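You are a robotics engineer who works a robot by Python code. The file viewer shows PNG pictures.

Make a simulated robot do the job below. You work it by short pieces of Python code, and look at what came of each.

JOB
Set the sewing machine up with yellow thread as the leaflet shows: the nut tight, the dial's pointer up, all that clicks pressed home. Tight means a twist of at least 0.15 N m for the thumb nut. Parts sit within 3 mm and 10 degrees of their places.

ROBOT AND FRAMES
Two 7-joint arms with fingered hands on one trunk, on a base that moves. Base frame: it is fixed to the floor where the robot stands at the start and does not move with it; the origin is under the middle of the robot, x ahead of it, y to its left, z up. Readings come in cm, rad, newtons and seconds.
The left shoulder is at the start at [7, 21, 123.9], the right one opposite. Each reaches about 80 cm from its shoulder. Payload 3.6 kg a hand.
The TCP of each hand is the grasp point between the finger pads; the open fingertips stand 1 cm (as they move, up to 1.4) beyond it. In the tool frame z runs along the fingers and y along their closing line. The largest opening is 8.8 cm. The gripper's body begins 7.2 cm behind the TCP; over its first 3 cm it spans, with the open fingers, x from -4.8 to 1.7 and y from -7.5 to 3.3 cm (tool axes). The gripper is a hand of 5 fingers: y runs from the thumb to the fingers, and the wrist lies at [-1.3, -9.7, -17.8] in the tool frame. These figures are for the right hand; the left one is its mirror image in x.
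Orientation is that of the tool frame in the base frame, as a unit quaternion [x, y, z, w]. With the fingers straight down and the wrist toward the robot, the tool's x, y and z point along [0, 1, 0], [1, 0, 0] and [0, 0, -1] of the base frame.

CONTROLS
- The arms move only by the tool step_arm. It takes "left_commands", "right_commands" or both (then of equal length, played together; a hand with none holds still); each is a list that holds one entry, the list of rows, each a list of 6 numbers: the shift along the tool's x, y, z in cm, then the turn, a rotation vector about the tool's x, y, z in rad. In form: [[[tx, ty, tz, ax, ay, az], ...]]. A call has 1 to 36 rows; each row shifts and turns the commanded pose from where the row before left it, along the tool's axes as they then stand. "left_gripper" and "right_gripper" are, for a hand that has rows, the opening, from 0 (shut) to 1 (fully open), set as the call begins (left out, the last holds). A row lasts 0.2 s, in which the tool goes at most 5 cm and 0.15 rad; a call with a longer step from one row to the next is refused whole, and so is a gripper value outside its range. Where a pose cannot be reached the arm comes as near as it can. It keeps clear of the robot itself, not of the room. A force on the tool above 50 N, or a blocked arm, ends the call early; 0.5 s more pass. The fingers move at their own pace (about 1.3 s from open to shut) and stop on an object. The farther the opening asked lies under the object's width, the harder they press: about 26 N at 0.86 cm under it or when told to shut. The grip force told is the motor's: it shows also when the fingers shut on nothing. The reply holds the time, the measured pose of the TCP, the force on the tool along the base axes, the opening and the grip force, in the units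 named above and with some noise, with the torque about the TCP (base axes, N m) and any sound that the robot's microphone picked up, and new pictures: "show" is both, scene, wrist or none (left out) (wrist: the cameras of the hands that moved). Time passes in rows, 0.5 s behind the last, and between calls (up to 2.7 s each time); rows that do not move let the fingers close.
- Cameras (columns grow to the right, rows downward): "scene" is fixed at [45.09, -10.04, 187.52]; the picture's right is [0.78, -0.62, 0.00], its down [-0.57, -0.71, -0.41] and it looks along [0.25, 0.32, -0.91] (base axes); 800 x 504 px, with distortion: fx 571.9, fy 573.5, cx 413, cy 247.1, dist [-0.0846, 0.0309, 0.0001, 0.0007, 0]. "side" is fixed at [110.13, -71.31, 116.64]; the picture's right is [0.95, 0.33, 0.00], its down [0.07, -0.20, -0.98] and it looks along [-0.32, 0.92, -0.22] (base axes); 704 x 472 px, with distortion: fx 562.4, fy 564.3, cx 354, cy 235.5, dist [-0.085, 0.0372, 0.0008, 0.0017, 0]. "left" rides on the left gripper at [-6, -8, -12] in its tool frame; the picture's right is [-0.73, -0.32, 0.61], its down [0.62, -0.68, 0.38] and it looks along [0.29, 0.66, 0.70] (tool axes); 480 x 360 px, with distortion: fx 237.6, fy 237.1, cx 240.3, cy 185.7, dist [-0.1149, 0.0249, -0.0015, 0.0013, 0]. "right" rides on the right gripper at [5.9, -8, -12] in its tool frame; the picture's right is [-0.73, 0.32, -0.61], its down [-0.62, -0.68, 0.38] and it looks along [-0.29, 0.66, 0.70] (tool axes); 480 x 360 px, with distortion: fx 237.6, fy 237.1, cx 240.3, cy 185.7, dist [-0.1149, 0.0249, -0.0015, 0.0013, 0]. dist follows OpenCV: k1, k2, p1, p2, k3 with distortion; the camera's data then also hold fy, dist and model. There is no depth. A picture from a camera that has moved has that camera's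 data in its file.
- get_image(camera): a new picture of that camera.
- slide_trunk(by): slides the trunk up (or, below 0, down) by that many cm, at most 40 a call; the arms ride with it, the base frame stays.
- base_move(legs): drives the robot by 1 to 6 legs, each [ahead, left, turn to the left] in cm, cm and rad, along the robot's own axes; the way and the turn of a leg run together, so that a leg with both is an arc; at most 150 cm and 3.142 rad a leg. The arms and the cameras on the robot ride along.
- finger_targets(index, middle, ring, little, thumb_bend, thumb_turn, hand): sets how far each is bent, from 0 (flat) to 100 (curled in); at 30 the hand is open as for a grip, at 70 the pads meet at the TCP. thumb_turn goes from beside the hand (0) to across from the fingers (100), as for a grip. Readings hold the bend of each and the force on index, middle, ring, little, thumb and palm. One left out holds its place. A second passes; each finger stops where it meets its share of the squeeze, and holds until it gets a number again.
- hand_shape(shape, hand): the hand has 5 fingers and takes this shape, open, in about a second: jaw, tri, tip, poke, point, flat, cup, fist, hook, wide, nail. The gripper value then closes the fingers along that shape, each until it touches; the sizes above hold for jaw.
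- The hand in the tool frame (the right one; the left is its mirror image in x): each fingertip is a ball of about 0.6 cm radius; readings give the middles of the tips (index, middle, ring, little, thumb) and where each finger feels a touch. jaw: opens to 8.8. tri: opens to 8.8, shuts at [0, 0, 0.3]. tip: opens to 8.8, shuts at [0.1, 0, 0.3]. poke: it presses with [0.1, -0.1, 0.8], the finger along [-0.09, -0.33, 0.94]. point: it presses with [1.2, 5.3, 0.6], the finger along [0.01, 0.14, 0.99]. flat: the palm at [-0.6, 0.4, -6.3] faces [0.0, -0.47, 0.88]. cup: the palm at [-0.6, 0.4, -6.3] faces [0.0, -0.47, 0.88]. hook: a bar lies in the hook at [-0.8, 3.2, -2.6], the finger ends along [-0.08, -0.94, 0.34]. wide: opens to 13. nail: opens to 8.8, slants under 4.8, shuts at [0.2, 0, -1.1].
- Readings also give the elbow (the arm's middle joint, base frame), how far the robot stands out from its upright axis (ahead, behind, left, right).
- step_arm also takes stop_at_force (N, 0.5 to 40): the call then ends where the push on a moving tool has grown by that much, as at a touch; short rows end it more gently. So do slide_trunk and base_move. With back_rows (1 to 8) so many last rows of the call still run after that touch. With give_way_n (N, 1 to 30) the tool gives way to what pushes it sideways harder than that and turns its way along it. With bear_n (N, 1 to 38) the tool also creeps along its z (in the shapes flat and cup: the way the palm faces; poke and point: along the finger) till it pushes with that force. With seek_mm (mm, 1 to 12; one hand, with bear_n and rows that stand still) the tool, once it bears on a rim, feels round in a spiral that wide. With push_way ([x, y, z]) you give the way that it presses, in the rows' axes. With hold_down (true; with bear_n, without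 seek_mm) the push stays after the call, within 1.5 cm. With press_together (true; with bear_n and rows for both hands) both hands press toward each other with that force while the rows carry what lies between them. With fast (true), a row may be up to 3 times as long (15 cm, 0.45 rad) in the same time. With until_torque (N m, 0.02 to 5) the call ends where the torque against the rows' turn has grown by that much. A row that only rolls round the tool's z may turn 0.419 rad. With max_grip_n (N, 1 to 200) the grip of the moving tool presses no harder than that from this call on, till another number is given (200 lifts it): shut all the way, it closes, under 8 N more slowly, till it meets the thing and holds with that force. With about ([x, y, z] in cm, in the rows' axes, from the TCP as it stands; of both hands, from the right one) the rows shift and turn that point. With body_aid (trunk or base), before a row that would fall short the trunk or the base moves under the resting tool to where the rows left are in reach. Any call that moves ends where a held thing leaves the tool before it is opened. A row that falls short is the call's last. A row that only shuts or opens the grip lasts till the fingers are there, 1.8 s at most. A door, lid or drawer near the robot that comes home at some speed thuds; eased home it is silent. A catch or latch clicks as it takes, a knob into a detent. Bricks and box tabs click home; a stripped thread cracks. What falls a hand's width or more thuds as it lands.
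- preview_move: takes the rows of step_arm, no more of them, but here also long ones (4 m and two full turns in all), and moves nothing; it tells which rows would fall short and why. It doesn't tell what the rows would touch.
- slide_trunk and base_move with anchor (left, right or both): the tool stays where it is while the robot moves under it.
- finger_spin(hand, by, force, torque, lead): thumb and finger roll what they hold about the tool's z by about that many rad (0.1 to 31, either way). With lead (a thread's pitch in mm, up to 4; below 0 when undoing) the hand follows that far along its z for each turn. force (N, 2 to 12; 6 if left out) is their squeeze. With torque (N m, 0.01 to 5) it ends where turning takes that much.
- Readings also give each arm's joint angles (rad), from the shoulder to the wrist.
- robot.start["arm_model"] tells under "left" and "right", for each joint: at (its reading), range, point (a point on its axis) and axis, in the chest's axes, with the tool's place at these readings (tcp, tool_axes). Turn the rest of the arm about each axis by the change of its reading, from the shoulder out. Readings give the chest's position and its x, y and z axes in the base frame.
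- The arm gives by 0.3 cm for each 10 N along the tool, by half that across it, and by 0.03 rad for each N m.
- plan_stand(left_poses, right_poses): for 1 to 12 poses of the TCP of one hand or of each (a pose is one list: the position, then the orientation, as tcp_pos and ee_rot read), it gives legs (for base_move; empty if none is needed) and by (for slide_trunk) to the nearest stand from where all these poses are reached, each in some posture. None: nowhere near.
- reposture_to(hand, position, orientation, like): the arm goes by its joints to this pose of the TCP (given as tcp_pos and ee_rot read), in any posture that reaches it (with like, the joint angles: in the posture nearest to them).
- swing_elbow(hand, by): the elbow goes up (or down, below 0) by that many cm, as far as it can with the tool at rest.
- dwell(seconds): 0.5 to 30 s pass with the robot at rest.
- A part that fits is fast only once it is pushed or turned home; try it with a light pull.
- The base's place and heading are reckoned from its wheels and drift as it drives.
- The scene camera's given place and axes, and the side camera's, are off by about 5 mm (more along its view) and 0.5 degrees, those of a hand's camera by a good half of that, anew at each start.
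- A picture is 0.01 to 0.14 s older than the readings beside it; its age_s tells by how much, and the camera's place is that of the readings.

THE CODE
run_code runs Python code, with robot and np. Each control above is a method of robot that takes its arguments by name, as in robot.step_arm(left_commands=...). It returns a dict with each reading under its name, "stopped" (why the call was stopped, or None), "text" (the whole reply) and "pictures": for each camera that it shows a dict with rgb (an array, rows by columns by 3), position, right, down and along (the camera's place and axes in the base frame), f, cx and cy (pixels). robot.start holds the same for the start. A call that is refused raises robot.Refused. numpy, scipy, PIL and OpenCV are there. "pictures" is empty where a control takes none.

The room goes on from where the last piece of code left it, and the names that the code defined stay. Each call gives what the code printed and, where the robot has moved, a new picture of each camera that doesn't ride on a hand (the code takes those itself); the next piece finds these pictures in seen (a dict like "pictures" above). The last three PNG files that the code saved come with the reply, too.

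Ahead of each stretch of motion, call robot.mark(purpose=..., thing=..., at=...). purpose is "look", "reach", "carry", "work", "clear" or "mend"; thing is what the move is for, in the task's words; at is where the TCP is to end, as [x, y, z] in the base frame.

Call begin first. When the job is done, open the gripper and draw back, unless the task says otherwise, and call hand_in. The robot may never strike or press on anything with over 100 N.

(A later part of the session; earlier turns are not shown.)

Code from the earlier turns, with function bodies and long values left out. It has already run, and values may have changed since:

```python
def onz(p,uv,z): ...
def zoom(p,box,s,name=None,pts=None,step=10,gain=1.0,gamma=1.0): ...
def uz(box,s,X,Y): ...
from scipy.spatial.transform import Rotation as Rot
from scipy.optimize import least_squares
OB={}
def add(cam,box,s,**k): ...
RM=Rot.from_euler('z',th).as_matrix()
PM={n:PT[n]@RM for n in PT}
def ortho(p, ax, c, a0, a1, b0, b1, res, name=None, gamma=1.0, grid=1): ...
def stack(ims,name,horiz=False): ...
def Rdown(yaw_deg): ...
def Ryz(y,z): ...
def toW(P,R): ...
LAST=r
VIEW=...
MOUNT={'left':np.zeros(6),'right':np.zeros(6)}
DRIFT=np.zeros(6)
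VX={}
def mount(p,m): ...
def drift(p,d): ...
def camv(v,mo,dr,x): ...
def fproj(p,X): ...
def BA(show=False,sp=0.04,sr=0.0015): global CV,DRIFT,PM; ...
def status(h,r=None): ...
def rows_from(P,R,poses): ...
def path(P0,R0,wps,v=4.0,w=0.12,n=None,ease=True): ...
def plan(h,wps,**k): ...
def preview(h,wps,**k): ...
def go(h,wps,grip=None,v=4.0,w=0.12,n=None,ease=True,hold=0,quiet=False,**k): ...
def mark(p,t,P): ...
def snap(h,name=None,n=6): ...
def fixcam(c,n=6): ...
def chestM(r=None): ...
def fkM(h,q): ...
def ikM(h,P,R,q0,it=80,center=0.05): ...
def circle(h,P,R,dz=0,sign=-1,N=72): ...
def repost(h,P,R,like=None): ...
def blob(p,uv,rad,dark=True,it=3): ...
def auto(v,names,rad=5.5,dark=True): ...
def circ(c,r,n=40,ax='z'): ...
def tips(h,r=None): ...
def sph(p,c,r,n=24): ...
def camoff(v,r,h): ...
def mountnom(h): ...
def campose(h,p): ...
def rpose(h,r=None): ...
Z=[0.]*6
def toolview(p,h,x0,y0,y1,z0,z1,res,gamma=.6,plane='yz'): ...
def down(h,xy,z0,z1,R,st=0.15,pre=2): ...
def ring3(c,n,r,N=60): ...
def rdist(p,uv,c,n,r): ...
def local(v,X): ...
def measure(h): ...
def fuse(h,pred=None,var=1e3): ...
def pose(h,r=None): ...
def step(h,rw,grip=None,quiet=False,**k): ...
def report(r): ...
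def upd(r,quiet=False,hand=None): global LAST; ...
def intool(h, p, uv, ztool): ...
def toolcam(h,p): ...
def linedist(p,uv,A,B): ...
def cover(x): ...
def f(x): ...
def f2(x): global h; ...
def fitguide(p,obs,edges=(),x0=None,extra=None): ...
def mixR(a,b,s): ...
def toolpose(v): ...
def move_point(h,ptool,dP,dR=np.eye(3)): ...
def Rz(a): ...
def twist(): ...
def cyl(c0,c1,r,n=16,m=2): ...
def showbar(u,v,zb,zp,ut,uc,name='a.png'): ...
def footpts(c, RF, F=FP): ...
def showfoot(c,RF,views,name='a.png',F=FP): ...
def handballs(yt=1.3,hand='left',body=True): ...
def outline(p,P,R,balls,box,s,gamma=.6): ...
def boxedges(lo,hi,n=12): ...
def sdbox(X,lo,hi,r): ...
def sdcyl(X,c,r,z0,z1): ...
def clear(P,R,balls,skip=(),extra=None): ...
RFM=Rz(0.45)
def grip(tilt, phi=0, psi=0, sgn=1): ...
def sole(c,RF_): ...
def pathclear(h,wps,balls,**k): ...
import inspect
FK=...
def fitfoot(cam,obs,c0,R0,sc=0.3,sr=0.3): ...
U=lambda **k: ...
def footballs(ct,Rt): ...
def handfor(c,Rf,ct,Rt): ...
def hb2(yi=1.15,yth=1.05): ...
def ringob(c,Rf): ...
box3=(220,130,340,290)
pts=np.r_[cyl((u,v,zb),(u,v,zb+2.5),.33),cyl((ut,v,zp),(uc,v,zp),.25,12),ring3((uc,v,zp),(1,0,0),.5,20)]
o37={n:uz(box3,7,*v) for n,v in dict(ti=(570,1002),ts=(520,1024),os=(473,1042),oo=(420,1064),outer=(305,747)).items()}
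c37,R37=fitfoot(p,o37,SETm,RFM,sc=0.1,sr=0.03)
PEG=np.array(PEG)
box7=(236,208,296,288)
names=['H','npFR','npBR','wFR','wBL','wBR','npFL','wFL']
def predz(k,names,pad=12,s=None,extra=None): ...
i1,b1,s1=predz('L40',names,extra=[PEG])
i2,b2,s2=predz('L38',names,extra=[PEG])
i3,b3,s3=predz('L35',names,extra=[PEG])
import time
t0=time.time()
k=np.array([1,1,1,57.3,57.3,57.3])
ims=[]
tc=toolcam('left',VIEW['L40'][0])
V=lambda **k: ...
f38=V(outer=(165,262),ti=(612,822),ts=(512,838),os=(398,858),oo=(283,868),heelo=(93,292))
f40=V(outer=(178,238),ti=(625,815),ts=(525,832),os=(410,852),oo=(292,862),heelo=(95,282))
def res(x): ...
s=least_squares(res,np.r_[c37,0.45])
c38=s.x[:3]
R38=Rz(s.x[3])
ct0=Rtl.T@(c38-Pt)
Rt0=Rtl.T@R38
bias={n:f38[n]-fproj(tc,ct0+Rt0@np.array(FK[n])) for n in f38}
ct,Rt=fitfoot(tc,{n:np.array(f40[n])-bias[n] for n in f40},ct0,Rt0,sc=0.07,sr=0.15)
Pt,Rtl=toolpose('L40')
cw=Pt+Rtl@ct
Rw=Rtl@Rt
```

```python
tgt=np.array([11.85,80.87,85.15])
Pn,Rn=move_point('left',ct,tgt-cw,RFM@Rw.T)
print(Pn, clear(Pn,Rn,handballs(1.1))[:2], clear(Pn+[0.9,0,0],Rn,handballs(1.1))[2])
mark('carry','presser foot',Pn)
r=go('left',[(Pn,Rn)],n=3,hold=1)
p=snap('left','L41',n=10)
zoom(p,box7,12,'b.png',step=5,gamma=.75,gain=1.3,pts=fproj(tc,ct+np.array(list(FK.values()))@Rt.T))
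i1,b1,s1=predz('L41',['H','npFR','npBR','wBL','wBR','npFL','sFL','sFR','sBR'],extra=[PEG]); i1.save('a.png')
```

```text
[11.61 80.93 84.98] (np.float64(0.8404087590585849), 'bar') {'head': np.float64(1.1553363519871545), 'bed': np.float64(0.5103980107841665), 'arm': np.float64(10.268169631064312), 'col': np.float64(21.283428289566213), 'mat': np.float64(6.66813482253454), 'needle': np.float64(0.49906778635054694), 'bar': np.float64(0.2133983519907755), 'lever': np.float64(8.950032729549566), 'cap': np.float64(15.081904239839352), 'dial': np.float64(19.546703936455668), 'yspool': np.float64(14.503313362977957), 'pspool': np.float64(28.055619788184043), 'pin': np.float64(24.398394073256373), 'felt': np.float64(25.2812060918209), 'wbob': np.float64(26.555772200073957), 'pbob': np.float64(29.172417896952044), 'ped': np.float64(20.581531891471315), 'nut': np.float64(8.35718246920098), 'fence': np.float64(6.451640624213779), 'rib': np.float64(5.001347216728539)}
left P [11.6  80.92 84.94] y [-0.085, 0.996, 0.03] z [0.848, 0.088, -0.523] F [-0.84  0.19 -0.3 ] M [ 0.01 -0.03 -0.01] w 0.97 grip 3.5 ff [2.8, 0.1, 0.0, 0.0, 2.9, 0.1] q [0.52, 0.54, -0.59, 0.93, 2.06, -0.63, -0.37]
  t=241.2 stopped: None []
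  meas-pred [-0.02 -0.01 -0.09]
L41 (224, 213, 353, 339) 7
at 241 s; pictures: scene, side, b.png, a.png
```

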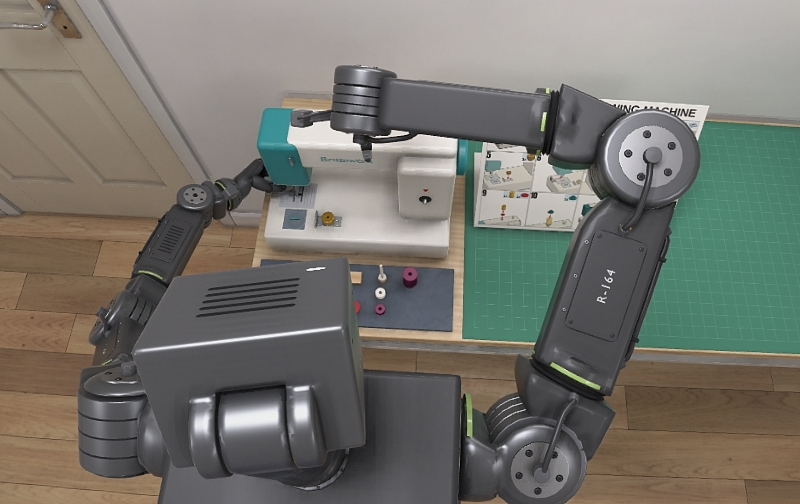

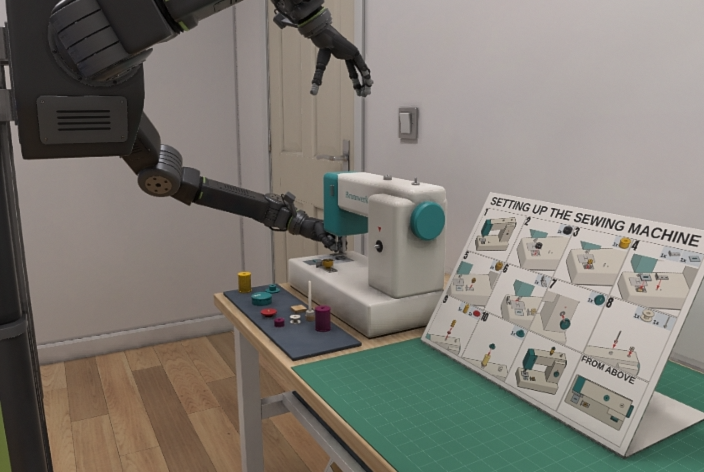

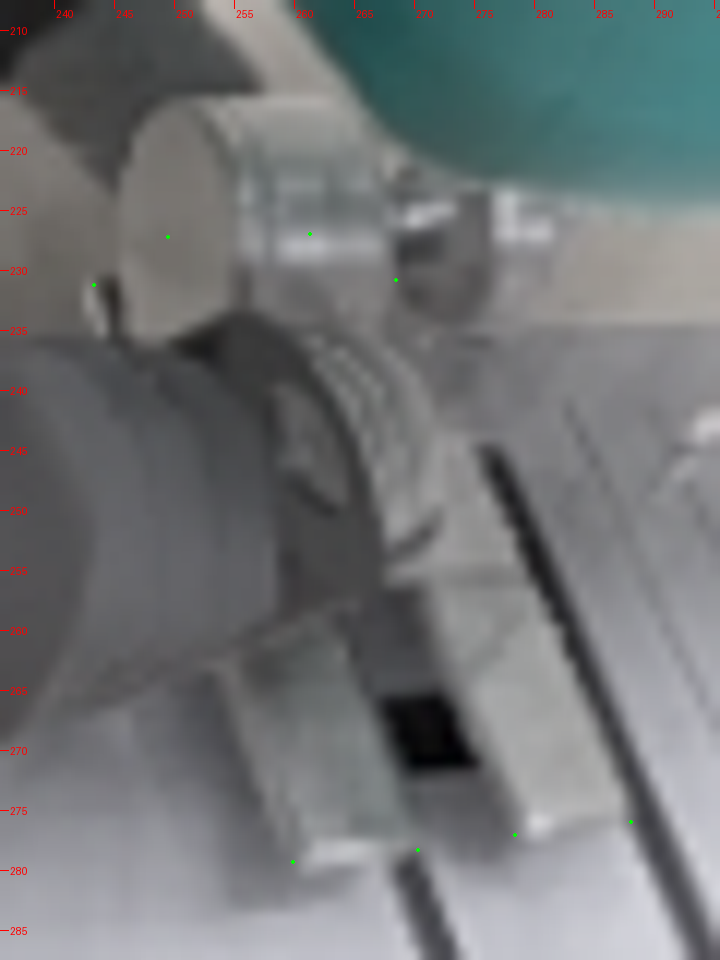

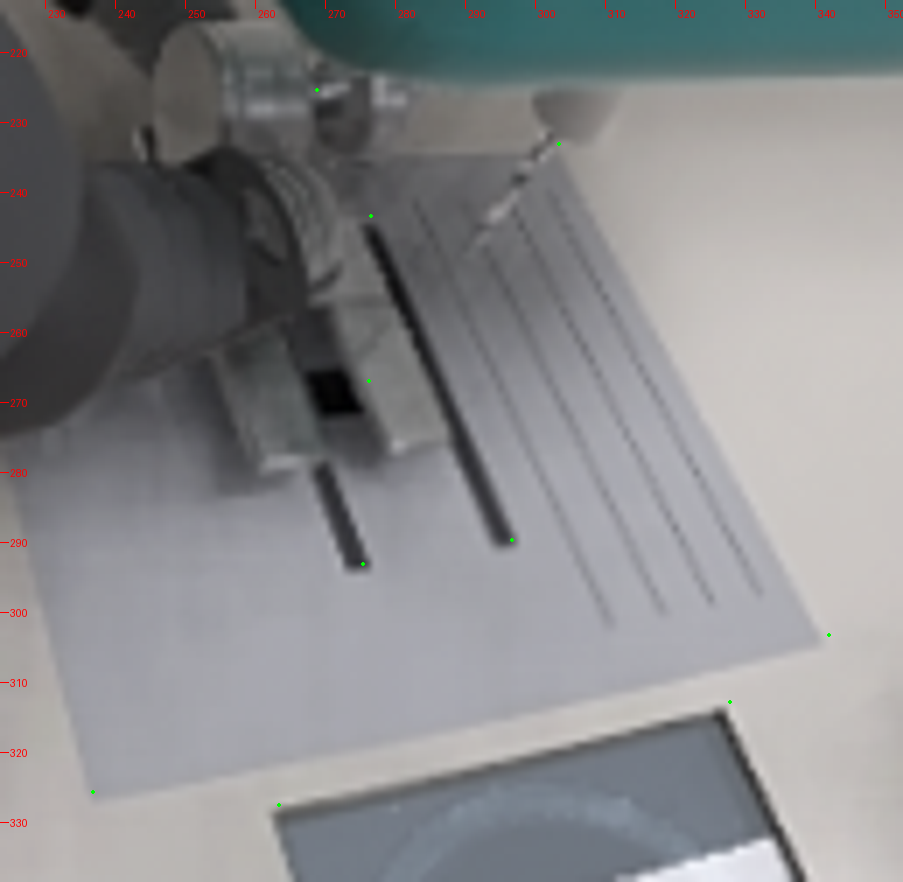

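```python
def resect(v,sp=0.07,sr=0.0025):
    ns=[n for n in OB if v in OB[n] and n in PM]; X=np.array([PM[n] for n in ns]); uv=np.array([OB[n][v] for n in ns])
    f=lambda x:np.r_[x/np.array([sp]*3+[sr]*3),((fproj(camv(v,MOUNT,DRIFT,x),X)-uv)/0.45).ravel()]
    s=least_squares(f,np.zeros(6),loss='soft_l1',f_scale=2,x_scale='jac'); VX[v]=s.x; CV[v]=camv(v,MOUNT,DRIFT,s.x)
    e=fproj(CV[v],X)-uv; print(v,s.x*np.array([1,1,1,57.3,57.3,57.3]),'rms %.2f'%np.sqrt((e**2).mean()),[(n,ee.round(1).tolist()) for n,ee in zip(ns,e) if np.abs(ee).max()>0.8])
add('L41',b1,s1,npFR=(824,645),wBR=(724,707),wBL=(272,813),npFL=(90,801),sFL=(359,570),sFR=(506,545),sBR=(370,226),npBR=(557,154))
resect('L41')
Pt,Rtl=toolpose('L41'); cw=Pt+Rtl@ct; Rw=Rtl@Rt
print('ring',cw,'bore mouth',cw+0.42*Rw[:,0],'rot err',np.degrees(Rot.from_matrix(RFM.T@Rw).as_rotvec()),'tool',Pt,pose('left')[0])
b=(240,208,290,245)
zoom(CV['L41'],b,20,'a.png',step=5,gamma=.75,gain=1.3,pts=np.r_[fproj(CV['L41'],pts),fproj(CV['L41'],footpts(cw,Rw)[:60])])
```

```text
L41 [ 0.01  0.01  0.08  0.05 -0.06  0.06] rms 0.26 []
ring [11.81 80.87 85.09] bore mouth [12.23 80.88 85.09] rot err [0.13 0.08 0.06] tool [11.61 80.89 84.89] [11.6  80.92 84.94]
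at 241 s; pictures: a.png
```

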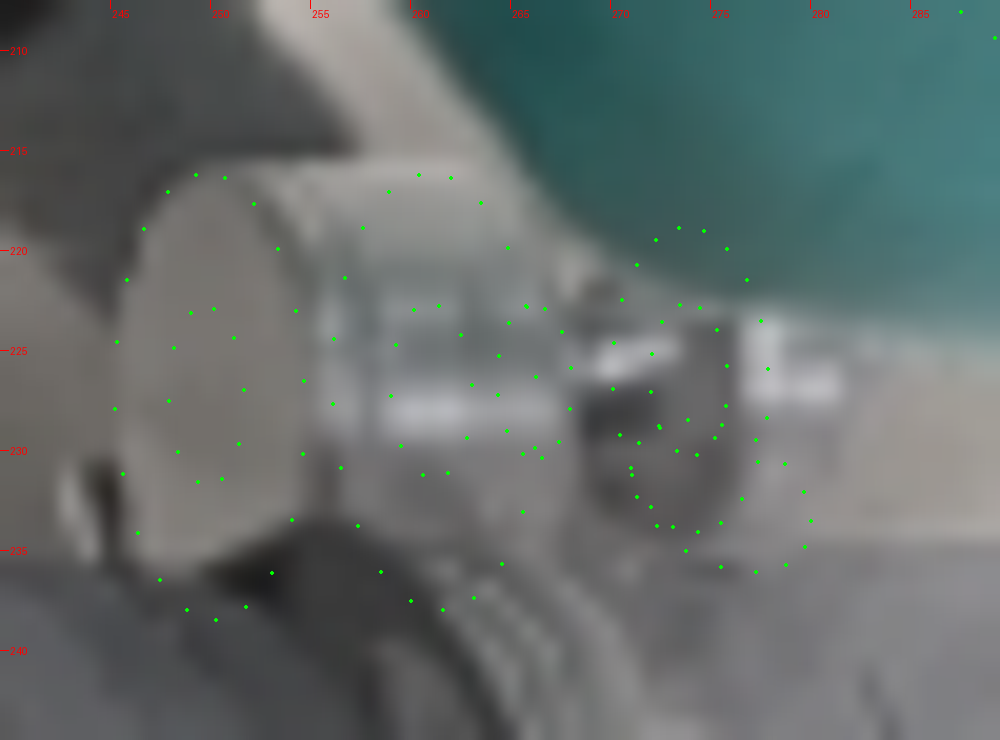

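```python
P0,R0=pose('left')
ax=R0.T@RFM[:,0]
up=R0.T@np.array([0,0,1.])
rows=[list(ax*0.2+up*0.04)+[0,0,0]]+[list(ax*0.1)+[0,0,0]]*9
mark('work','presser foot',P0+[0.92,0,0])
r=step('left',rows,stop_at_force=2)
p=snap('left','L42',n=8)
print(pose('left')[0]-P0, np.round(LAST['left_fingertips'],2)[[0,4]])
zoom(p,box7,12,'b.png',step=5,gamma=.75,gain=1.3,pts=np.r_[fproj(tc,ct+np.array(list(FK.values()))@Rt.T)])
i1,b1,s1=predz('L42',['H','npFR','npBR','wBL','wBR','npFL','sFL','sFR','sBR'],extra=[PEG]); i1.save('a.png')
```

```text
left P [12.32 81.02 84.98] y [-0.084, 0.996, 0.03] z [0.848, 0.087, -0.523] F [-0.79 -0.16 -1.2 ] M [ 0.01 -0.01  0.01] w 1.11 grip 4.4 ff [3.6, 0.0, 0.0, 0.0, 4.0, 0.0] q [0.52, 0.53, -0.6, 0.94, 2.04, -0.61, -0.36]
  t=243.8 stopped: stopped in row 10 (left hand): the force on the tool changed by as much as was asked; the commanded pose now lies on the row's line, as far along as the tool got ['heard: snap']
  meas-pred [-0.38  0.09 -0.  ]
[0.72 0.1  0.04] [[-0.12  0.91  0.28]
 [-0.12 -1.08  0.23]]
L42 (211, 216, 344, 345) 7
at 244 s; pictures: scene, side, b.png, a.png
```

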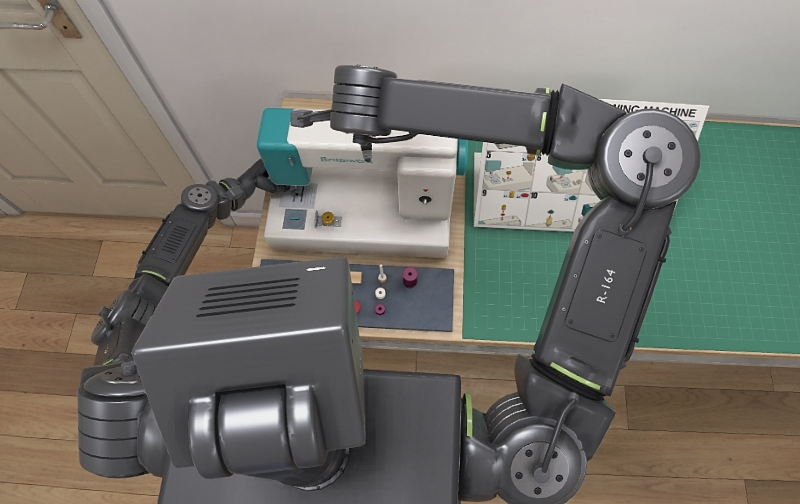

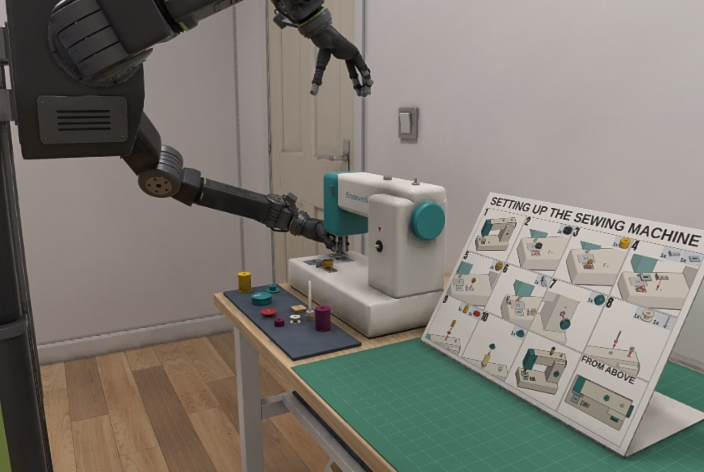

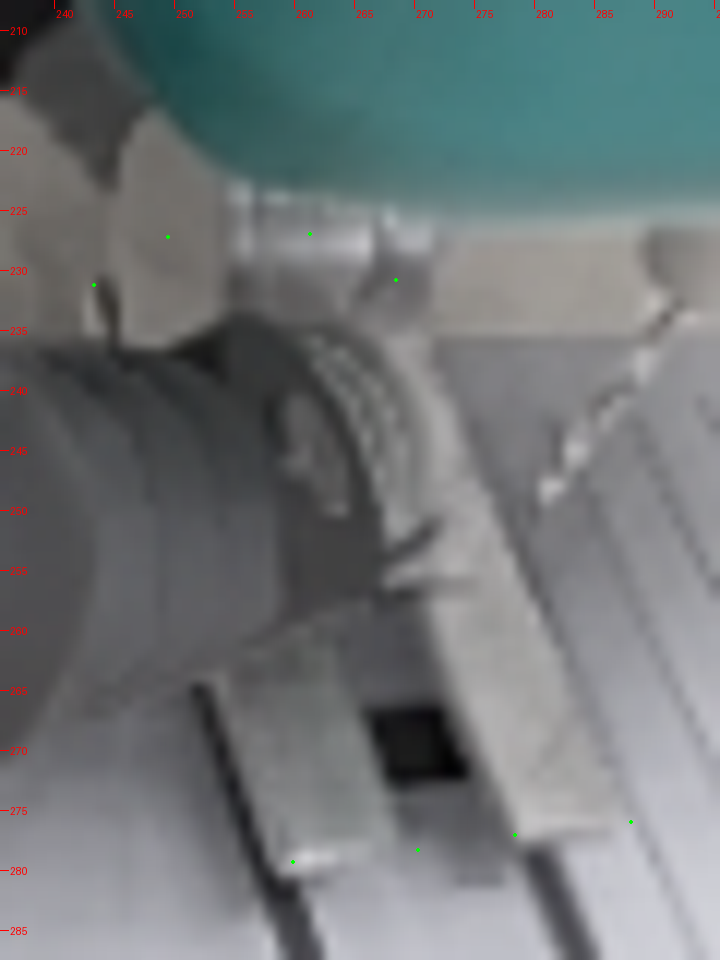

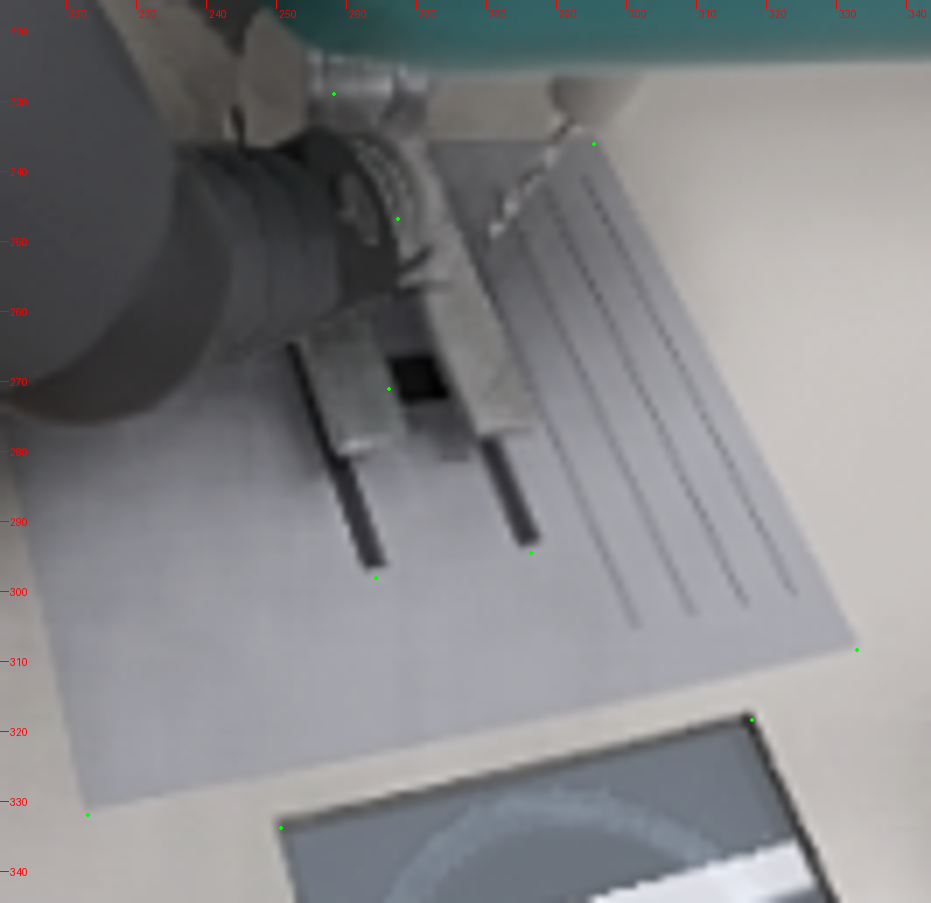

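```python
add('L42',b1,s1,npFR=(857,645),wBR=(751,712),wBL=(277,820),npFL=(85,808),sFL=(375,567),sFR=(529,545),npBR=(594,139))
resect('L42')
f42=V(outer=(168,244),ti=(612,832),ts=(515,840),os=(398,862),oo=(283,872),heelo=(92,285))
ct42,Rt42=fitfoot(tc,{n:np.array(f42[n])-bias[n] for n in f42},ct,Rt,sc=0.07,sr=0.15)
Pt,Rtl=toolpose('L42'); cw=Pt+Rtl@ct42; Rw=Rtl@Rt42
print('ring',cw,'rot err',np.degrees(Rot.from_matrix(RFM.T@Rw).as_rotvec()),'tool',Pt)
P1,R0=pose('left'); ax=R0.T@RFM[:,0]
mark('work','presser foot',P1)
r=step('left',[Z]*5,bear_n=5,push_way=[float(a) for a in ax])
print(pose('left')[0]-P1); print([l for l in r['text'].split('\n') if 'left_mean' in l or 'bear' in l or 'push' in l])
p=snap('left','L43',n=6)
zoom(p,box7,12,'b.png',step=5,gamma=.75,gain=1.3,pts=np.r_[fproj(tc,ct42+np.array(list(FK.values()))@Rt42.T)])
```

```text
L42 [ 0.02 -0.04 -0.04 -0.05  0.01  0.01] rms 0.20 []
d [ 0.01 -0.05 -0.06] rot(deg) in foot frame [ 0.25  0.47 -0.53] res px [ 0.3  0.6  0.  -0.2 -0.2  0.1 -0.  -0.2 -0.1 -0.5  0.1  0.2] sd [0.03 0.03 0.05] [1.25 1.33 0.82]
ring [12.52 80.89 85.14] rot err [ 0.3   0.57 -0.57] tool [12.38 80.96 84.92]
left P [12.64 80.94 84.87] y [-0.086, 0.996, 0.027] z [0.847, 0.087, -0.524] F [-3.02 -0.66 -3.1 ] M [-0.01  0.02  0.01] w 1.1 grip 8.3 ff [6.2, 0.0, 0.0, 0.0, 7.1, 0.0] q [0.51, 0.53, -0.6, 0.96, 2.04, -0.6, -0.34]
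  t=245.4 stopped: None []
  meas-pred [ 0.31 -0.08 -0.11]
[ 0.31 -0.08 -0.11]
['left_mean force: [-2.58, 0.66, -1.67]']
at 245 s; pictures: scene, side, b.png
```

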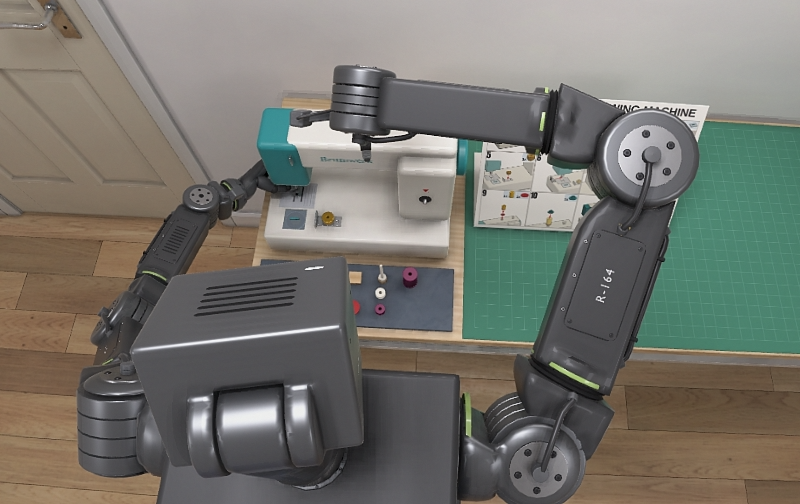

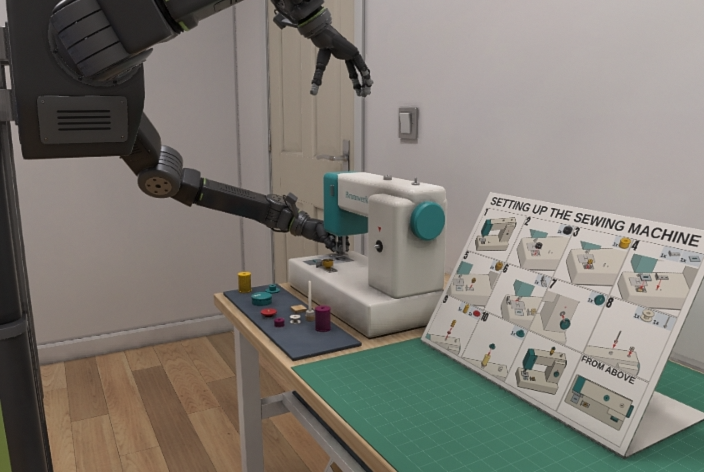

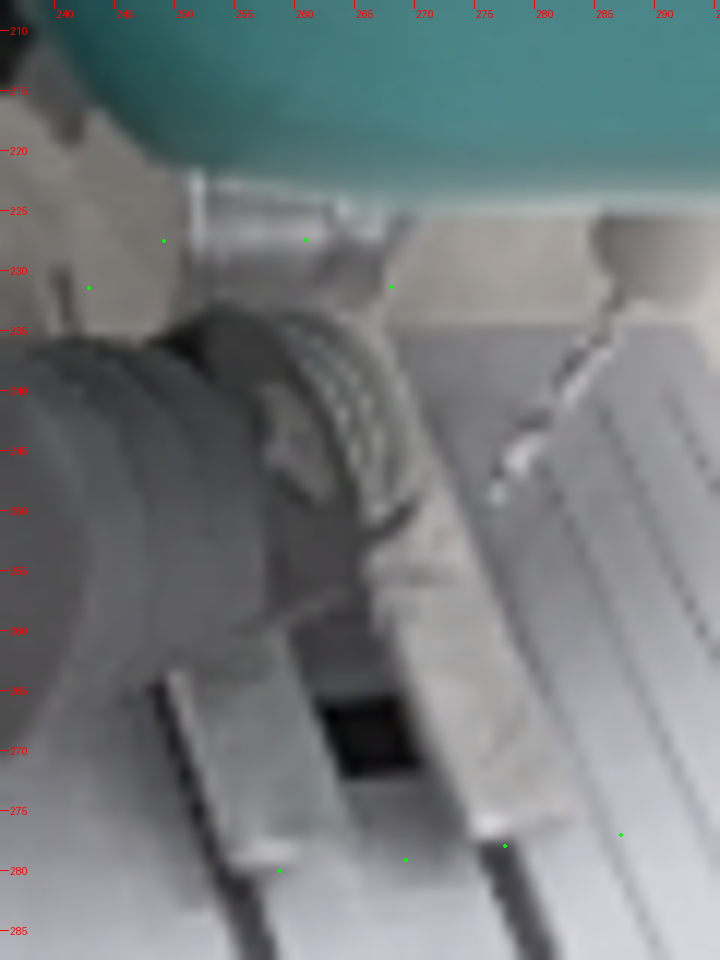

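```python
i1,b1,s1=predz('L43',['H','npFR','npBR','wBL','wBR','npFL','sFL','sFR','sBR'],extra=[PEG]); i1.save('a.png')
b=(236,212,286,245)
stack([zoom(CV['L42'],b,20,step=5,gamma=.75,gain=1.3),zoom(CV['L42'],b,20,step=5,gamma=.75,gain=1.3,pts=np.r_[fproj(CV['L42'],pts),fproj(CV['L42'],footpts(cw,Rw)[:40])])],'b.png')
```

```text
L43 (206, 213, 342, 342) 7
at 245 s; pictures: a.png, b.png
```

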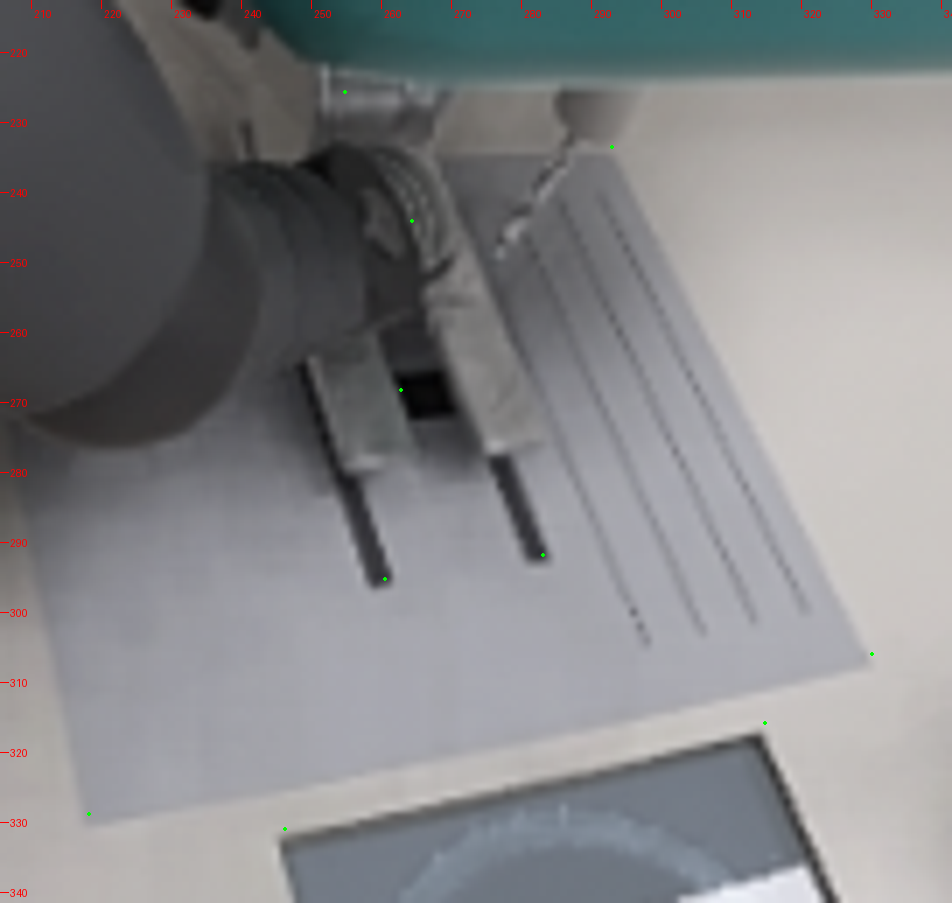

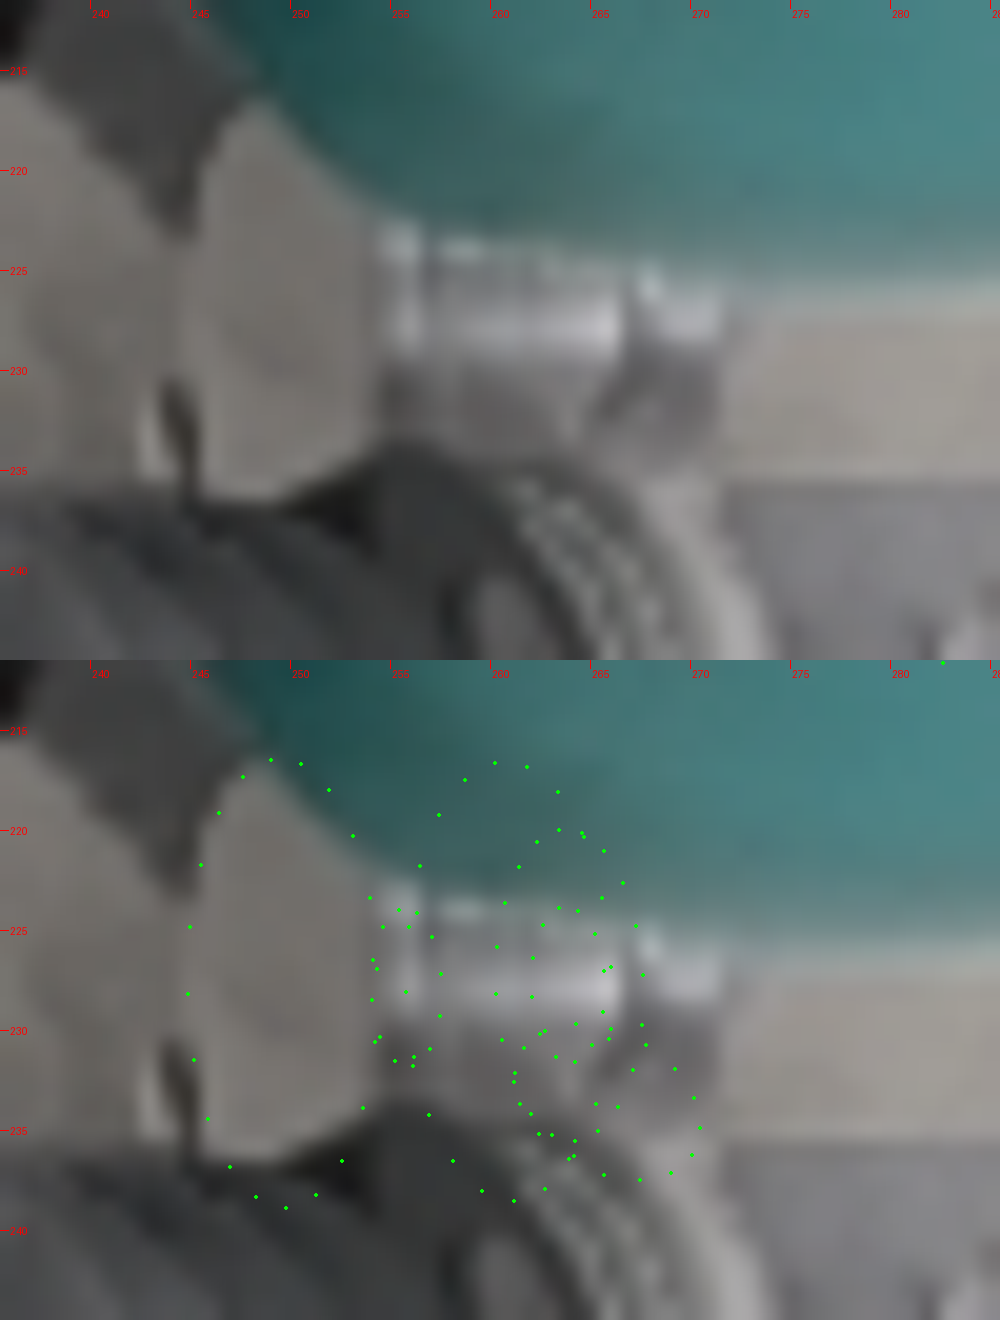

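```python
add('L43',b1,s1,npFR=(870,663),wBR=(762,733),wBL=(279,838),npFL=(84,826),sFL=(381,586),sFR=(540,562),npBR=(612,153))
resect('L43')
f43=V(ti=(572,824),ts=(473,838),os=(358,856),oo=(240,868),heelo=(52,277))
ct43,Rt43=fitfoot(tc,{n:np.array(f43[n])-bias[n] for n in f43},ct42,Rt42,sc=0.2,sr=0.02)
Pt,Rtl=toolpose('L43'); cw43=Pt+Rtl@ct43; Rw43=Rtl@Rt43
print('ring',cw43,'rot err',np.degrees(Rot.from_matrix(RFM.T@Rw43).as_rotvec()),'tool',Pt)
print('tips in foot frame',(np.array(LAST['left_fingertips'])[[0,4]]-ct43)@Rt43)
for v,f in (('L42',f42),('L43',f43)):
    print(v,[onz(CV[v],f[n],83.8).round(2).tolist() for n in ('ti','ts','os','oo')])
print([ (n,PM[n].round(2).tolist()) for n in ('sFL','sFR','sBL','sBR','H')])
print(r['text'][:1500])
```

```text
L43 [ 0.04  0.05  0.01  0.03 -0.03  0.04] rms 0.14 []
d [ 0.1   0.04 -0.22] rot(deg) in foot frame [0.53 0.05 0.46] res px [ 0.1  0.1 -0.1  0.  -0.1  0.   0.  -0.3  0.1  0.2] sd [0.06 0.04 0.1 ] [0.87 0.98 0.62]
ring [12.56 80.87 85.1 ] rot err [ 0.79  0.68 -0.01] tool [12.66 80.92 84.84]
tips in foot frame [[ 0.33  0.98 -0.29]
 [ 0.32 -0.97 -0.39]]
L42 [[14.23, 78.0, 83.8], [13.65, 78.02, 83.8], [12.95, 77.98, 83.8], [12.32, 78.0, 83.8]]
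L43 [[14.24, 77.99, 83.8], [13.65, 77.98, 83.8], [12.99, 77.96, 83.8], [12.34, 77.96, 83.8]]
[('sFL', [12.74, 77.29, 82.93]), ('sFR', [14.32, 77.31, 82.93]), ('sBL', [12.76, 80.95, 82.89]), ('sBR', [14.34, 80.98, 82.91]), ('H', [13.53, 79.08, 82.9])]
clock: 245.4
left_tcp_pos: [63.12, 52.35, 84.93]
left_ee_rot: [0.279, 0.827, -0.142, 0.467]
left_wrist_force: [-2.7, 1.5, -3.1]
left_mean force: [-2.58, 0.66, -1.67]
left_moment: [0.01, 0.02, 0.01]
left_width: 1.1
left_finger_force: 8.3
left_shape: tip
left_bend: [66.0, 100.0, 100.0, 100.0, 65.0, 100.0]
left_finger forces: [6.2, 0.0, 0.0, 0.0, 7.1, 0.0]
left_fingertips: [[-0.12, 0.91, 0.28], [0.71, -0.22, -4.9], [2.1, -0.41, -5.47], [3.12, -0.46, -5.9], [0.03, -1.03, 0.18]]
left_touch: [[-0.19, 0.73, 0.2], -, -, -, [-0.1, -0.65, 0.08]]
left_joint angles: [0.511, 0.527, -0.604, 0.955, 2.037, -0.599, -0.342]
left_elbow: [25.56, 33.87, 104.15]
right_tcp_pos: [70.43, 31.4, 120.85]
right_ee_rot: [0.353, 0.936, -0.001, 0.001]
right_wrist_force: [-0.7, 0.2, 0.0]
right_mean force: [0.08, 0.19, 0.02]
right_moment: [0.0, 0.02, -0.01]
right_width: 8.77
right_finger_force: 0.0
right_shape: jaw
right_bend: [30.0, 30.0, 30.0, 30.0, 30.0, 97.0]
right_finger forces: [0.1, 0.0, 0.0, 0.0, 0.0, 0.0]
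right_fingertips: [[0.46, 4.91, 0.21], [-0.89, 4.94, 0.29], [-2.33, 4.94, -0.01], [-3.62, 4.85, -1.63], [0.0, -5.1, 0.13]]
right_joint angles: [2.053, 0.393, -1.721, 1.871, -1.782, 1.415, -1.635]
right_elbow: [81.47, -1.09, 140.12]
left joints allow a turn about the tool's z of: [0.349, -0.175]
trunk travel left (down, up): [-80.5, 13.5]
robot x, y, heading: [36.71, -5.69, 0.848]
stands out: [64.2, 26.7, 42.6, 35.8]
chest position: [37.05, -5.75, 126.92]
chest axes: [[0.6617, 0.7498, -0.0033], [-0.7
at 245 s; pictures: none, as the robot has not moved
```

```python
P2,R0=pose('left'); ax=R0.T@RFM[:,0]; up=R0.T@np.array([0,0,1.])
mark('work','presser foot',P2-[0.6,0,0])
r=step('left',[list(-ax*0.18+up*0.03)+[0,0,0]]*4+[Z]*2)
print(pose('left')[0]-P2, RM.T@np.array(r['left_mean force']), np.round(LAST['left_fingertips'],2)[[0,4]])
p=snap('left','L44',n=6)
zoom(p,box7,12,'b.png',step=5,gamma=.75,gain=1.3)
i1,b1,s1=predz('L44',['H','npFR','npBR','wBL','wBR','npFL','sFL','sFR','sBR'],extra=[PEG]); i1.save('a.png')
```

```text
left P [12.34 80.96 84.97] y [-0.085, 0.996, 0.028] z [0.846, 0.087, -0.526] F [ 3.27 -0.98 -5.8 ] M [ 0.01  0.02 -0.02] w 1.07 grip 7.5 ff [6.3, 0.1, 0.1, 0.1, 7.1, 0.1] q [0.51, 0.53, -0.6, 0.95, 2.04, -0.61, -0.35]
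  t=246.7 stopped: None []
  meas-pred [ 0.42  0.03 -0.03]
[-0.3   0.02  0.09] [ 3.54 -1.03 -5.88] [[-0.05  1.1   0.31]
 [ 0.   -1.06  0.2 ]]
L44 (211, 215, 345, 345) 7
at 247 s; pictures: scene, side, b.png, a.png
```

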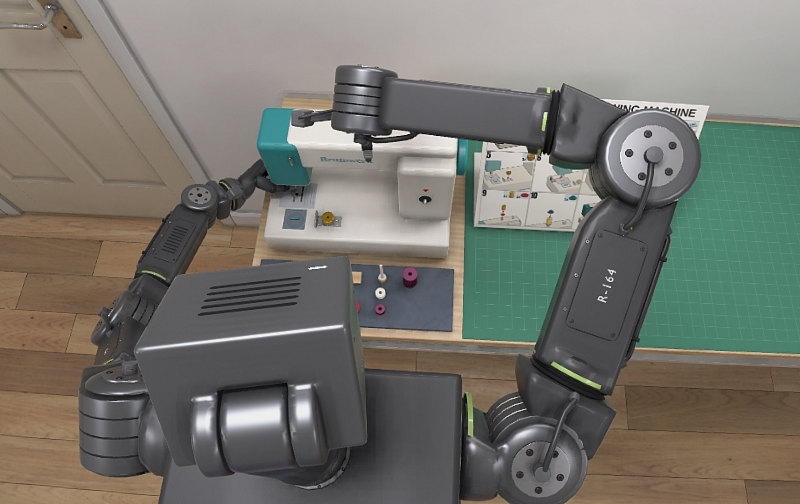

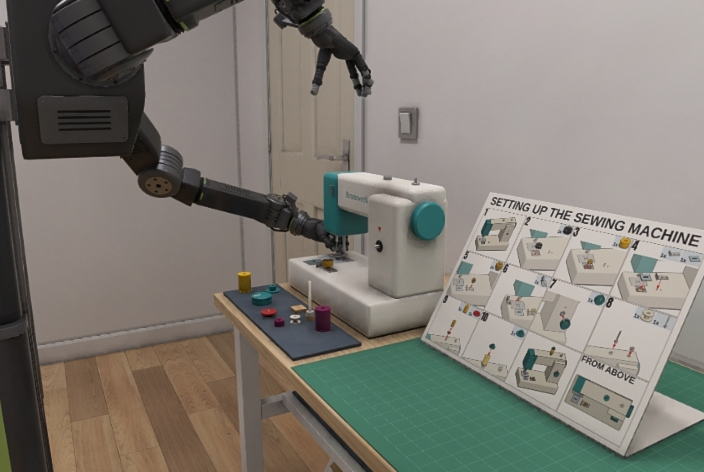

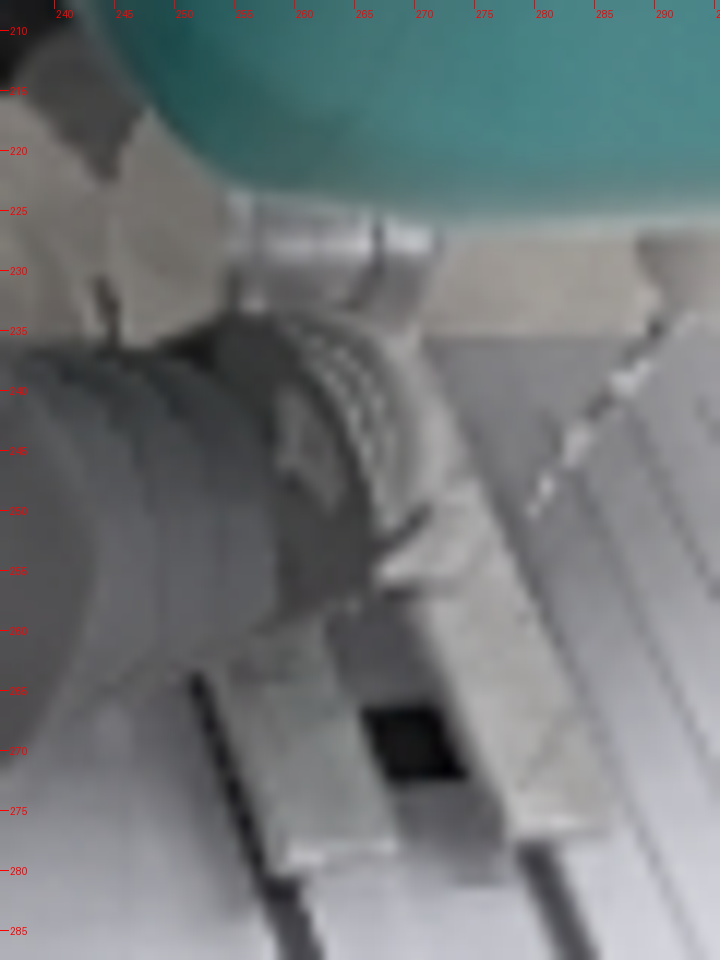

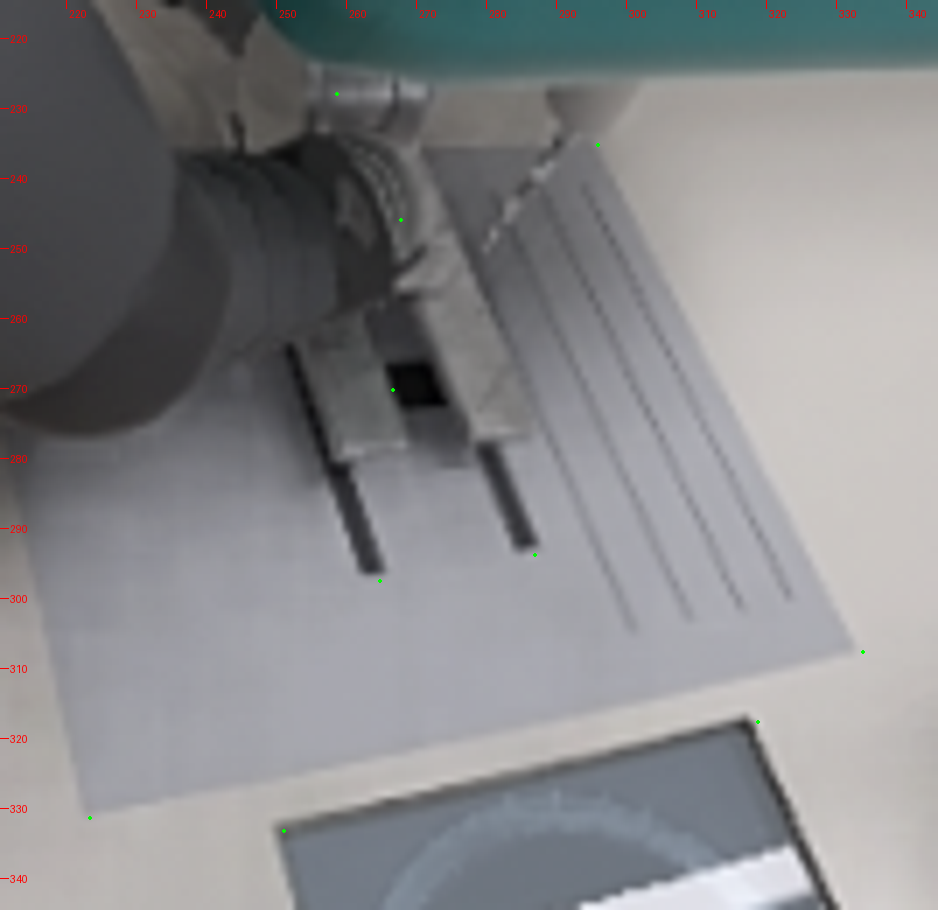

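```python
ims=[]
for v in ('L30','L31'):
    cam=mount(VIEW[v][0],MOUNT['left'])
    ims.append(ortho(cam,'z',78.42,14.5,21.5,54.8,61.8,0.0125,None,0.9,1))
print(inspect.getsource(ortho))
stack(ims,'a.png',True)
ims=[]
for v in ('L30','L37','L38'):
    cam=mount(VIEW[v][0],MOUNT['left']); c=fproj(cam,PM['disc']).astype(int); print(v,c)
    b=(c[0]-20,c[1]-20,c[0]+20,c[1]+20); ims.append(zoom(cam,b,12,step=5))
stack(ims,'b.png',True)
print({v:np.round(uv,1).tolist() for v,uv in OB['disc'].items()})
for psi in (50,60,70,80,90,100,110):
    a=np.radians(psi-190); Rs=Ryz(np.array([np.cos(a),0,np.sin(a)]),np.array([0,1.,0]))
    c1=circle('left',(18.04,58.32,78.1),Rdown(psi)); c2=circle('left',(40.3,72.7,92.15),Rs)
    print(psi,round(c1[0][0],2),c1[0][1].round(2),'|',round(c2[0][0],2),c2[0][1].round(2),c2[0][2].round(0))
```

```text
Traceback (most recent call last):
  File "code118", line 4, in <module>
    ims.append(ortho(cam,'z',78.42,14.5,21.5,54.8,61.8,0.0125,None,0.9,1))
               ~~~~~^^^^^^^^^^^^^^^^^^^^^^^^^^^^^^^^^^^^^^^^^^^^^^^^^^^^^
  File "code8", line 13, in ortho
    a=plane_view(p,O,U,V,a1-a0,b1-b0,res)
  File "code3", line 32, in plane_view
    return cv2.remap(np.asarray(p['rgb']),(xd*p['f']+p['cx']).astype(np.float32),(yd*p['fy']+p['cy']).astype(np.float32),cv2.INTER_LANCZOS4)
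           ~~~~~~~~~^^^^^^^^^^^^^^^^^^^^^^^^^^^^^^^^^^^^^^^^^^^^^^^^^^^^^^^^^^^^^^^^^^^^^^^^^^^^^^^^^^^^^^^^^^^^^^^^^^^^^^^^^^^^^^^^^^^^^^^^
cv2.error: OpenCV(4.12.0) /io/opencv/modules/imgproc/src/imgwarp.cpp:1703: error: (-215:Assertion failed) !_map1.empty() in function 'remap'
at 247 s; pictures: none, as the robot has not moved
```

```python
ims=[]
for v in ('L30','L37','L38'):
    cam=mount(VIEW[v][0],MOUNT['left']); c=fproj(cam,PM['disc']).astype(int); print(v,c)
    b=(c[0]-20,c[1]-20,c[0]+20,c[1]+20); ims.append(zoom(cam,b,12,step=5))
stack(ims,'b.png',True)
print({v:np.round(uv,1).tolist() for v,uv in OB['disc'].items()})
for psi in (50,60,70,80,90,100,110):
    a=np.radians(psi-190); Rs=Ryz(np.array([np.cos(a),0,np.sin(a)]),np.array([0,1.,0]))
    c1=circle('left',(18.04,58.32,78.1),Rdown(psi)); c2=circle('left',(40.3,72.7,92.15),Rs)
    print(psi,round(c1[0][0],2),c1[0][1].round(2),'|',round(c2[0][0],2),c2[0][1].round(2),c2[0][2].round(0))
```

```text
L30 [188  14]
L37 [469 137]
L38 [518 154]
{'R': [101.2, 56.4], 'S': [424.6, 198.9], 'D': [378.8, 245.7], 'L': [289.6, 113.8], 'R1': [185.9, 275.1], 'L3': [69.8, 73.8]}
50 0.62 [ 0.04  0.71 -0.73  1.89  0.49 -0.78  0.09] | -0.69 [ 0.17 -0.59 -0.5   0.99 -1.6  -1.21  3.69] [ 29.  34. 103.]
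60 0.59 [ 0.01  0.7  -0.74  1.92  0.29 -0.82  0.37] | 0.01 [ 0.31 -0.38 -0.87  1.11  2.07  1.41  0.66] [ 24.  37. 101.]
70 0.55 [ 0.74  0.86 -1.71  1.95 -0.   -0.87  1.38] | 0.05 [ 0.29 -0.34 -0.86  1.21 -0.98 -1.36 -2.43] [ 23.  37. 100.]
80 0.43 [-0.32  0.03 -0.16  1.96 -0.01 -0.99 -0.02] | 0.09 [ 0.28 -0.29 -0.87  1.3  -0.86 -1.32 -2.35] [ 22.  37. 100.]
90 0.4 [-0.31  0.07 -0.24  1.95 -0.19 -1.01  0.29] | 0.15 [ 0.28 -0.24 -0.88  1.39 -0.75 -1.27 -2.26] [20. 37. 99.]
100 0.37 [-0.33 -0.03 -0.22  1.94 -0.36 -1.03  0.44] | 0.21 [ 0.28 -0.18 -0.88  1.46 -0.64 -1.21 -2.16] [19. 37. 99.]
110 0.32 [-0.31 -0.06 -0.26  1.92 -0.51 -1.1   0.65] | 0.27 [ 0.28 -0.13 -0.89  1.52 -0.55 -1.13 -2.05] [17. 37. 98.]
at 247 s; pictures: b.png
```

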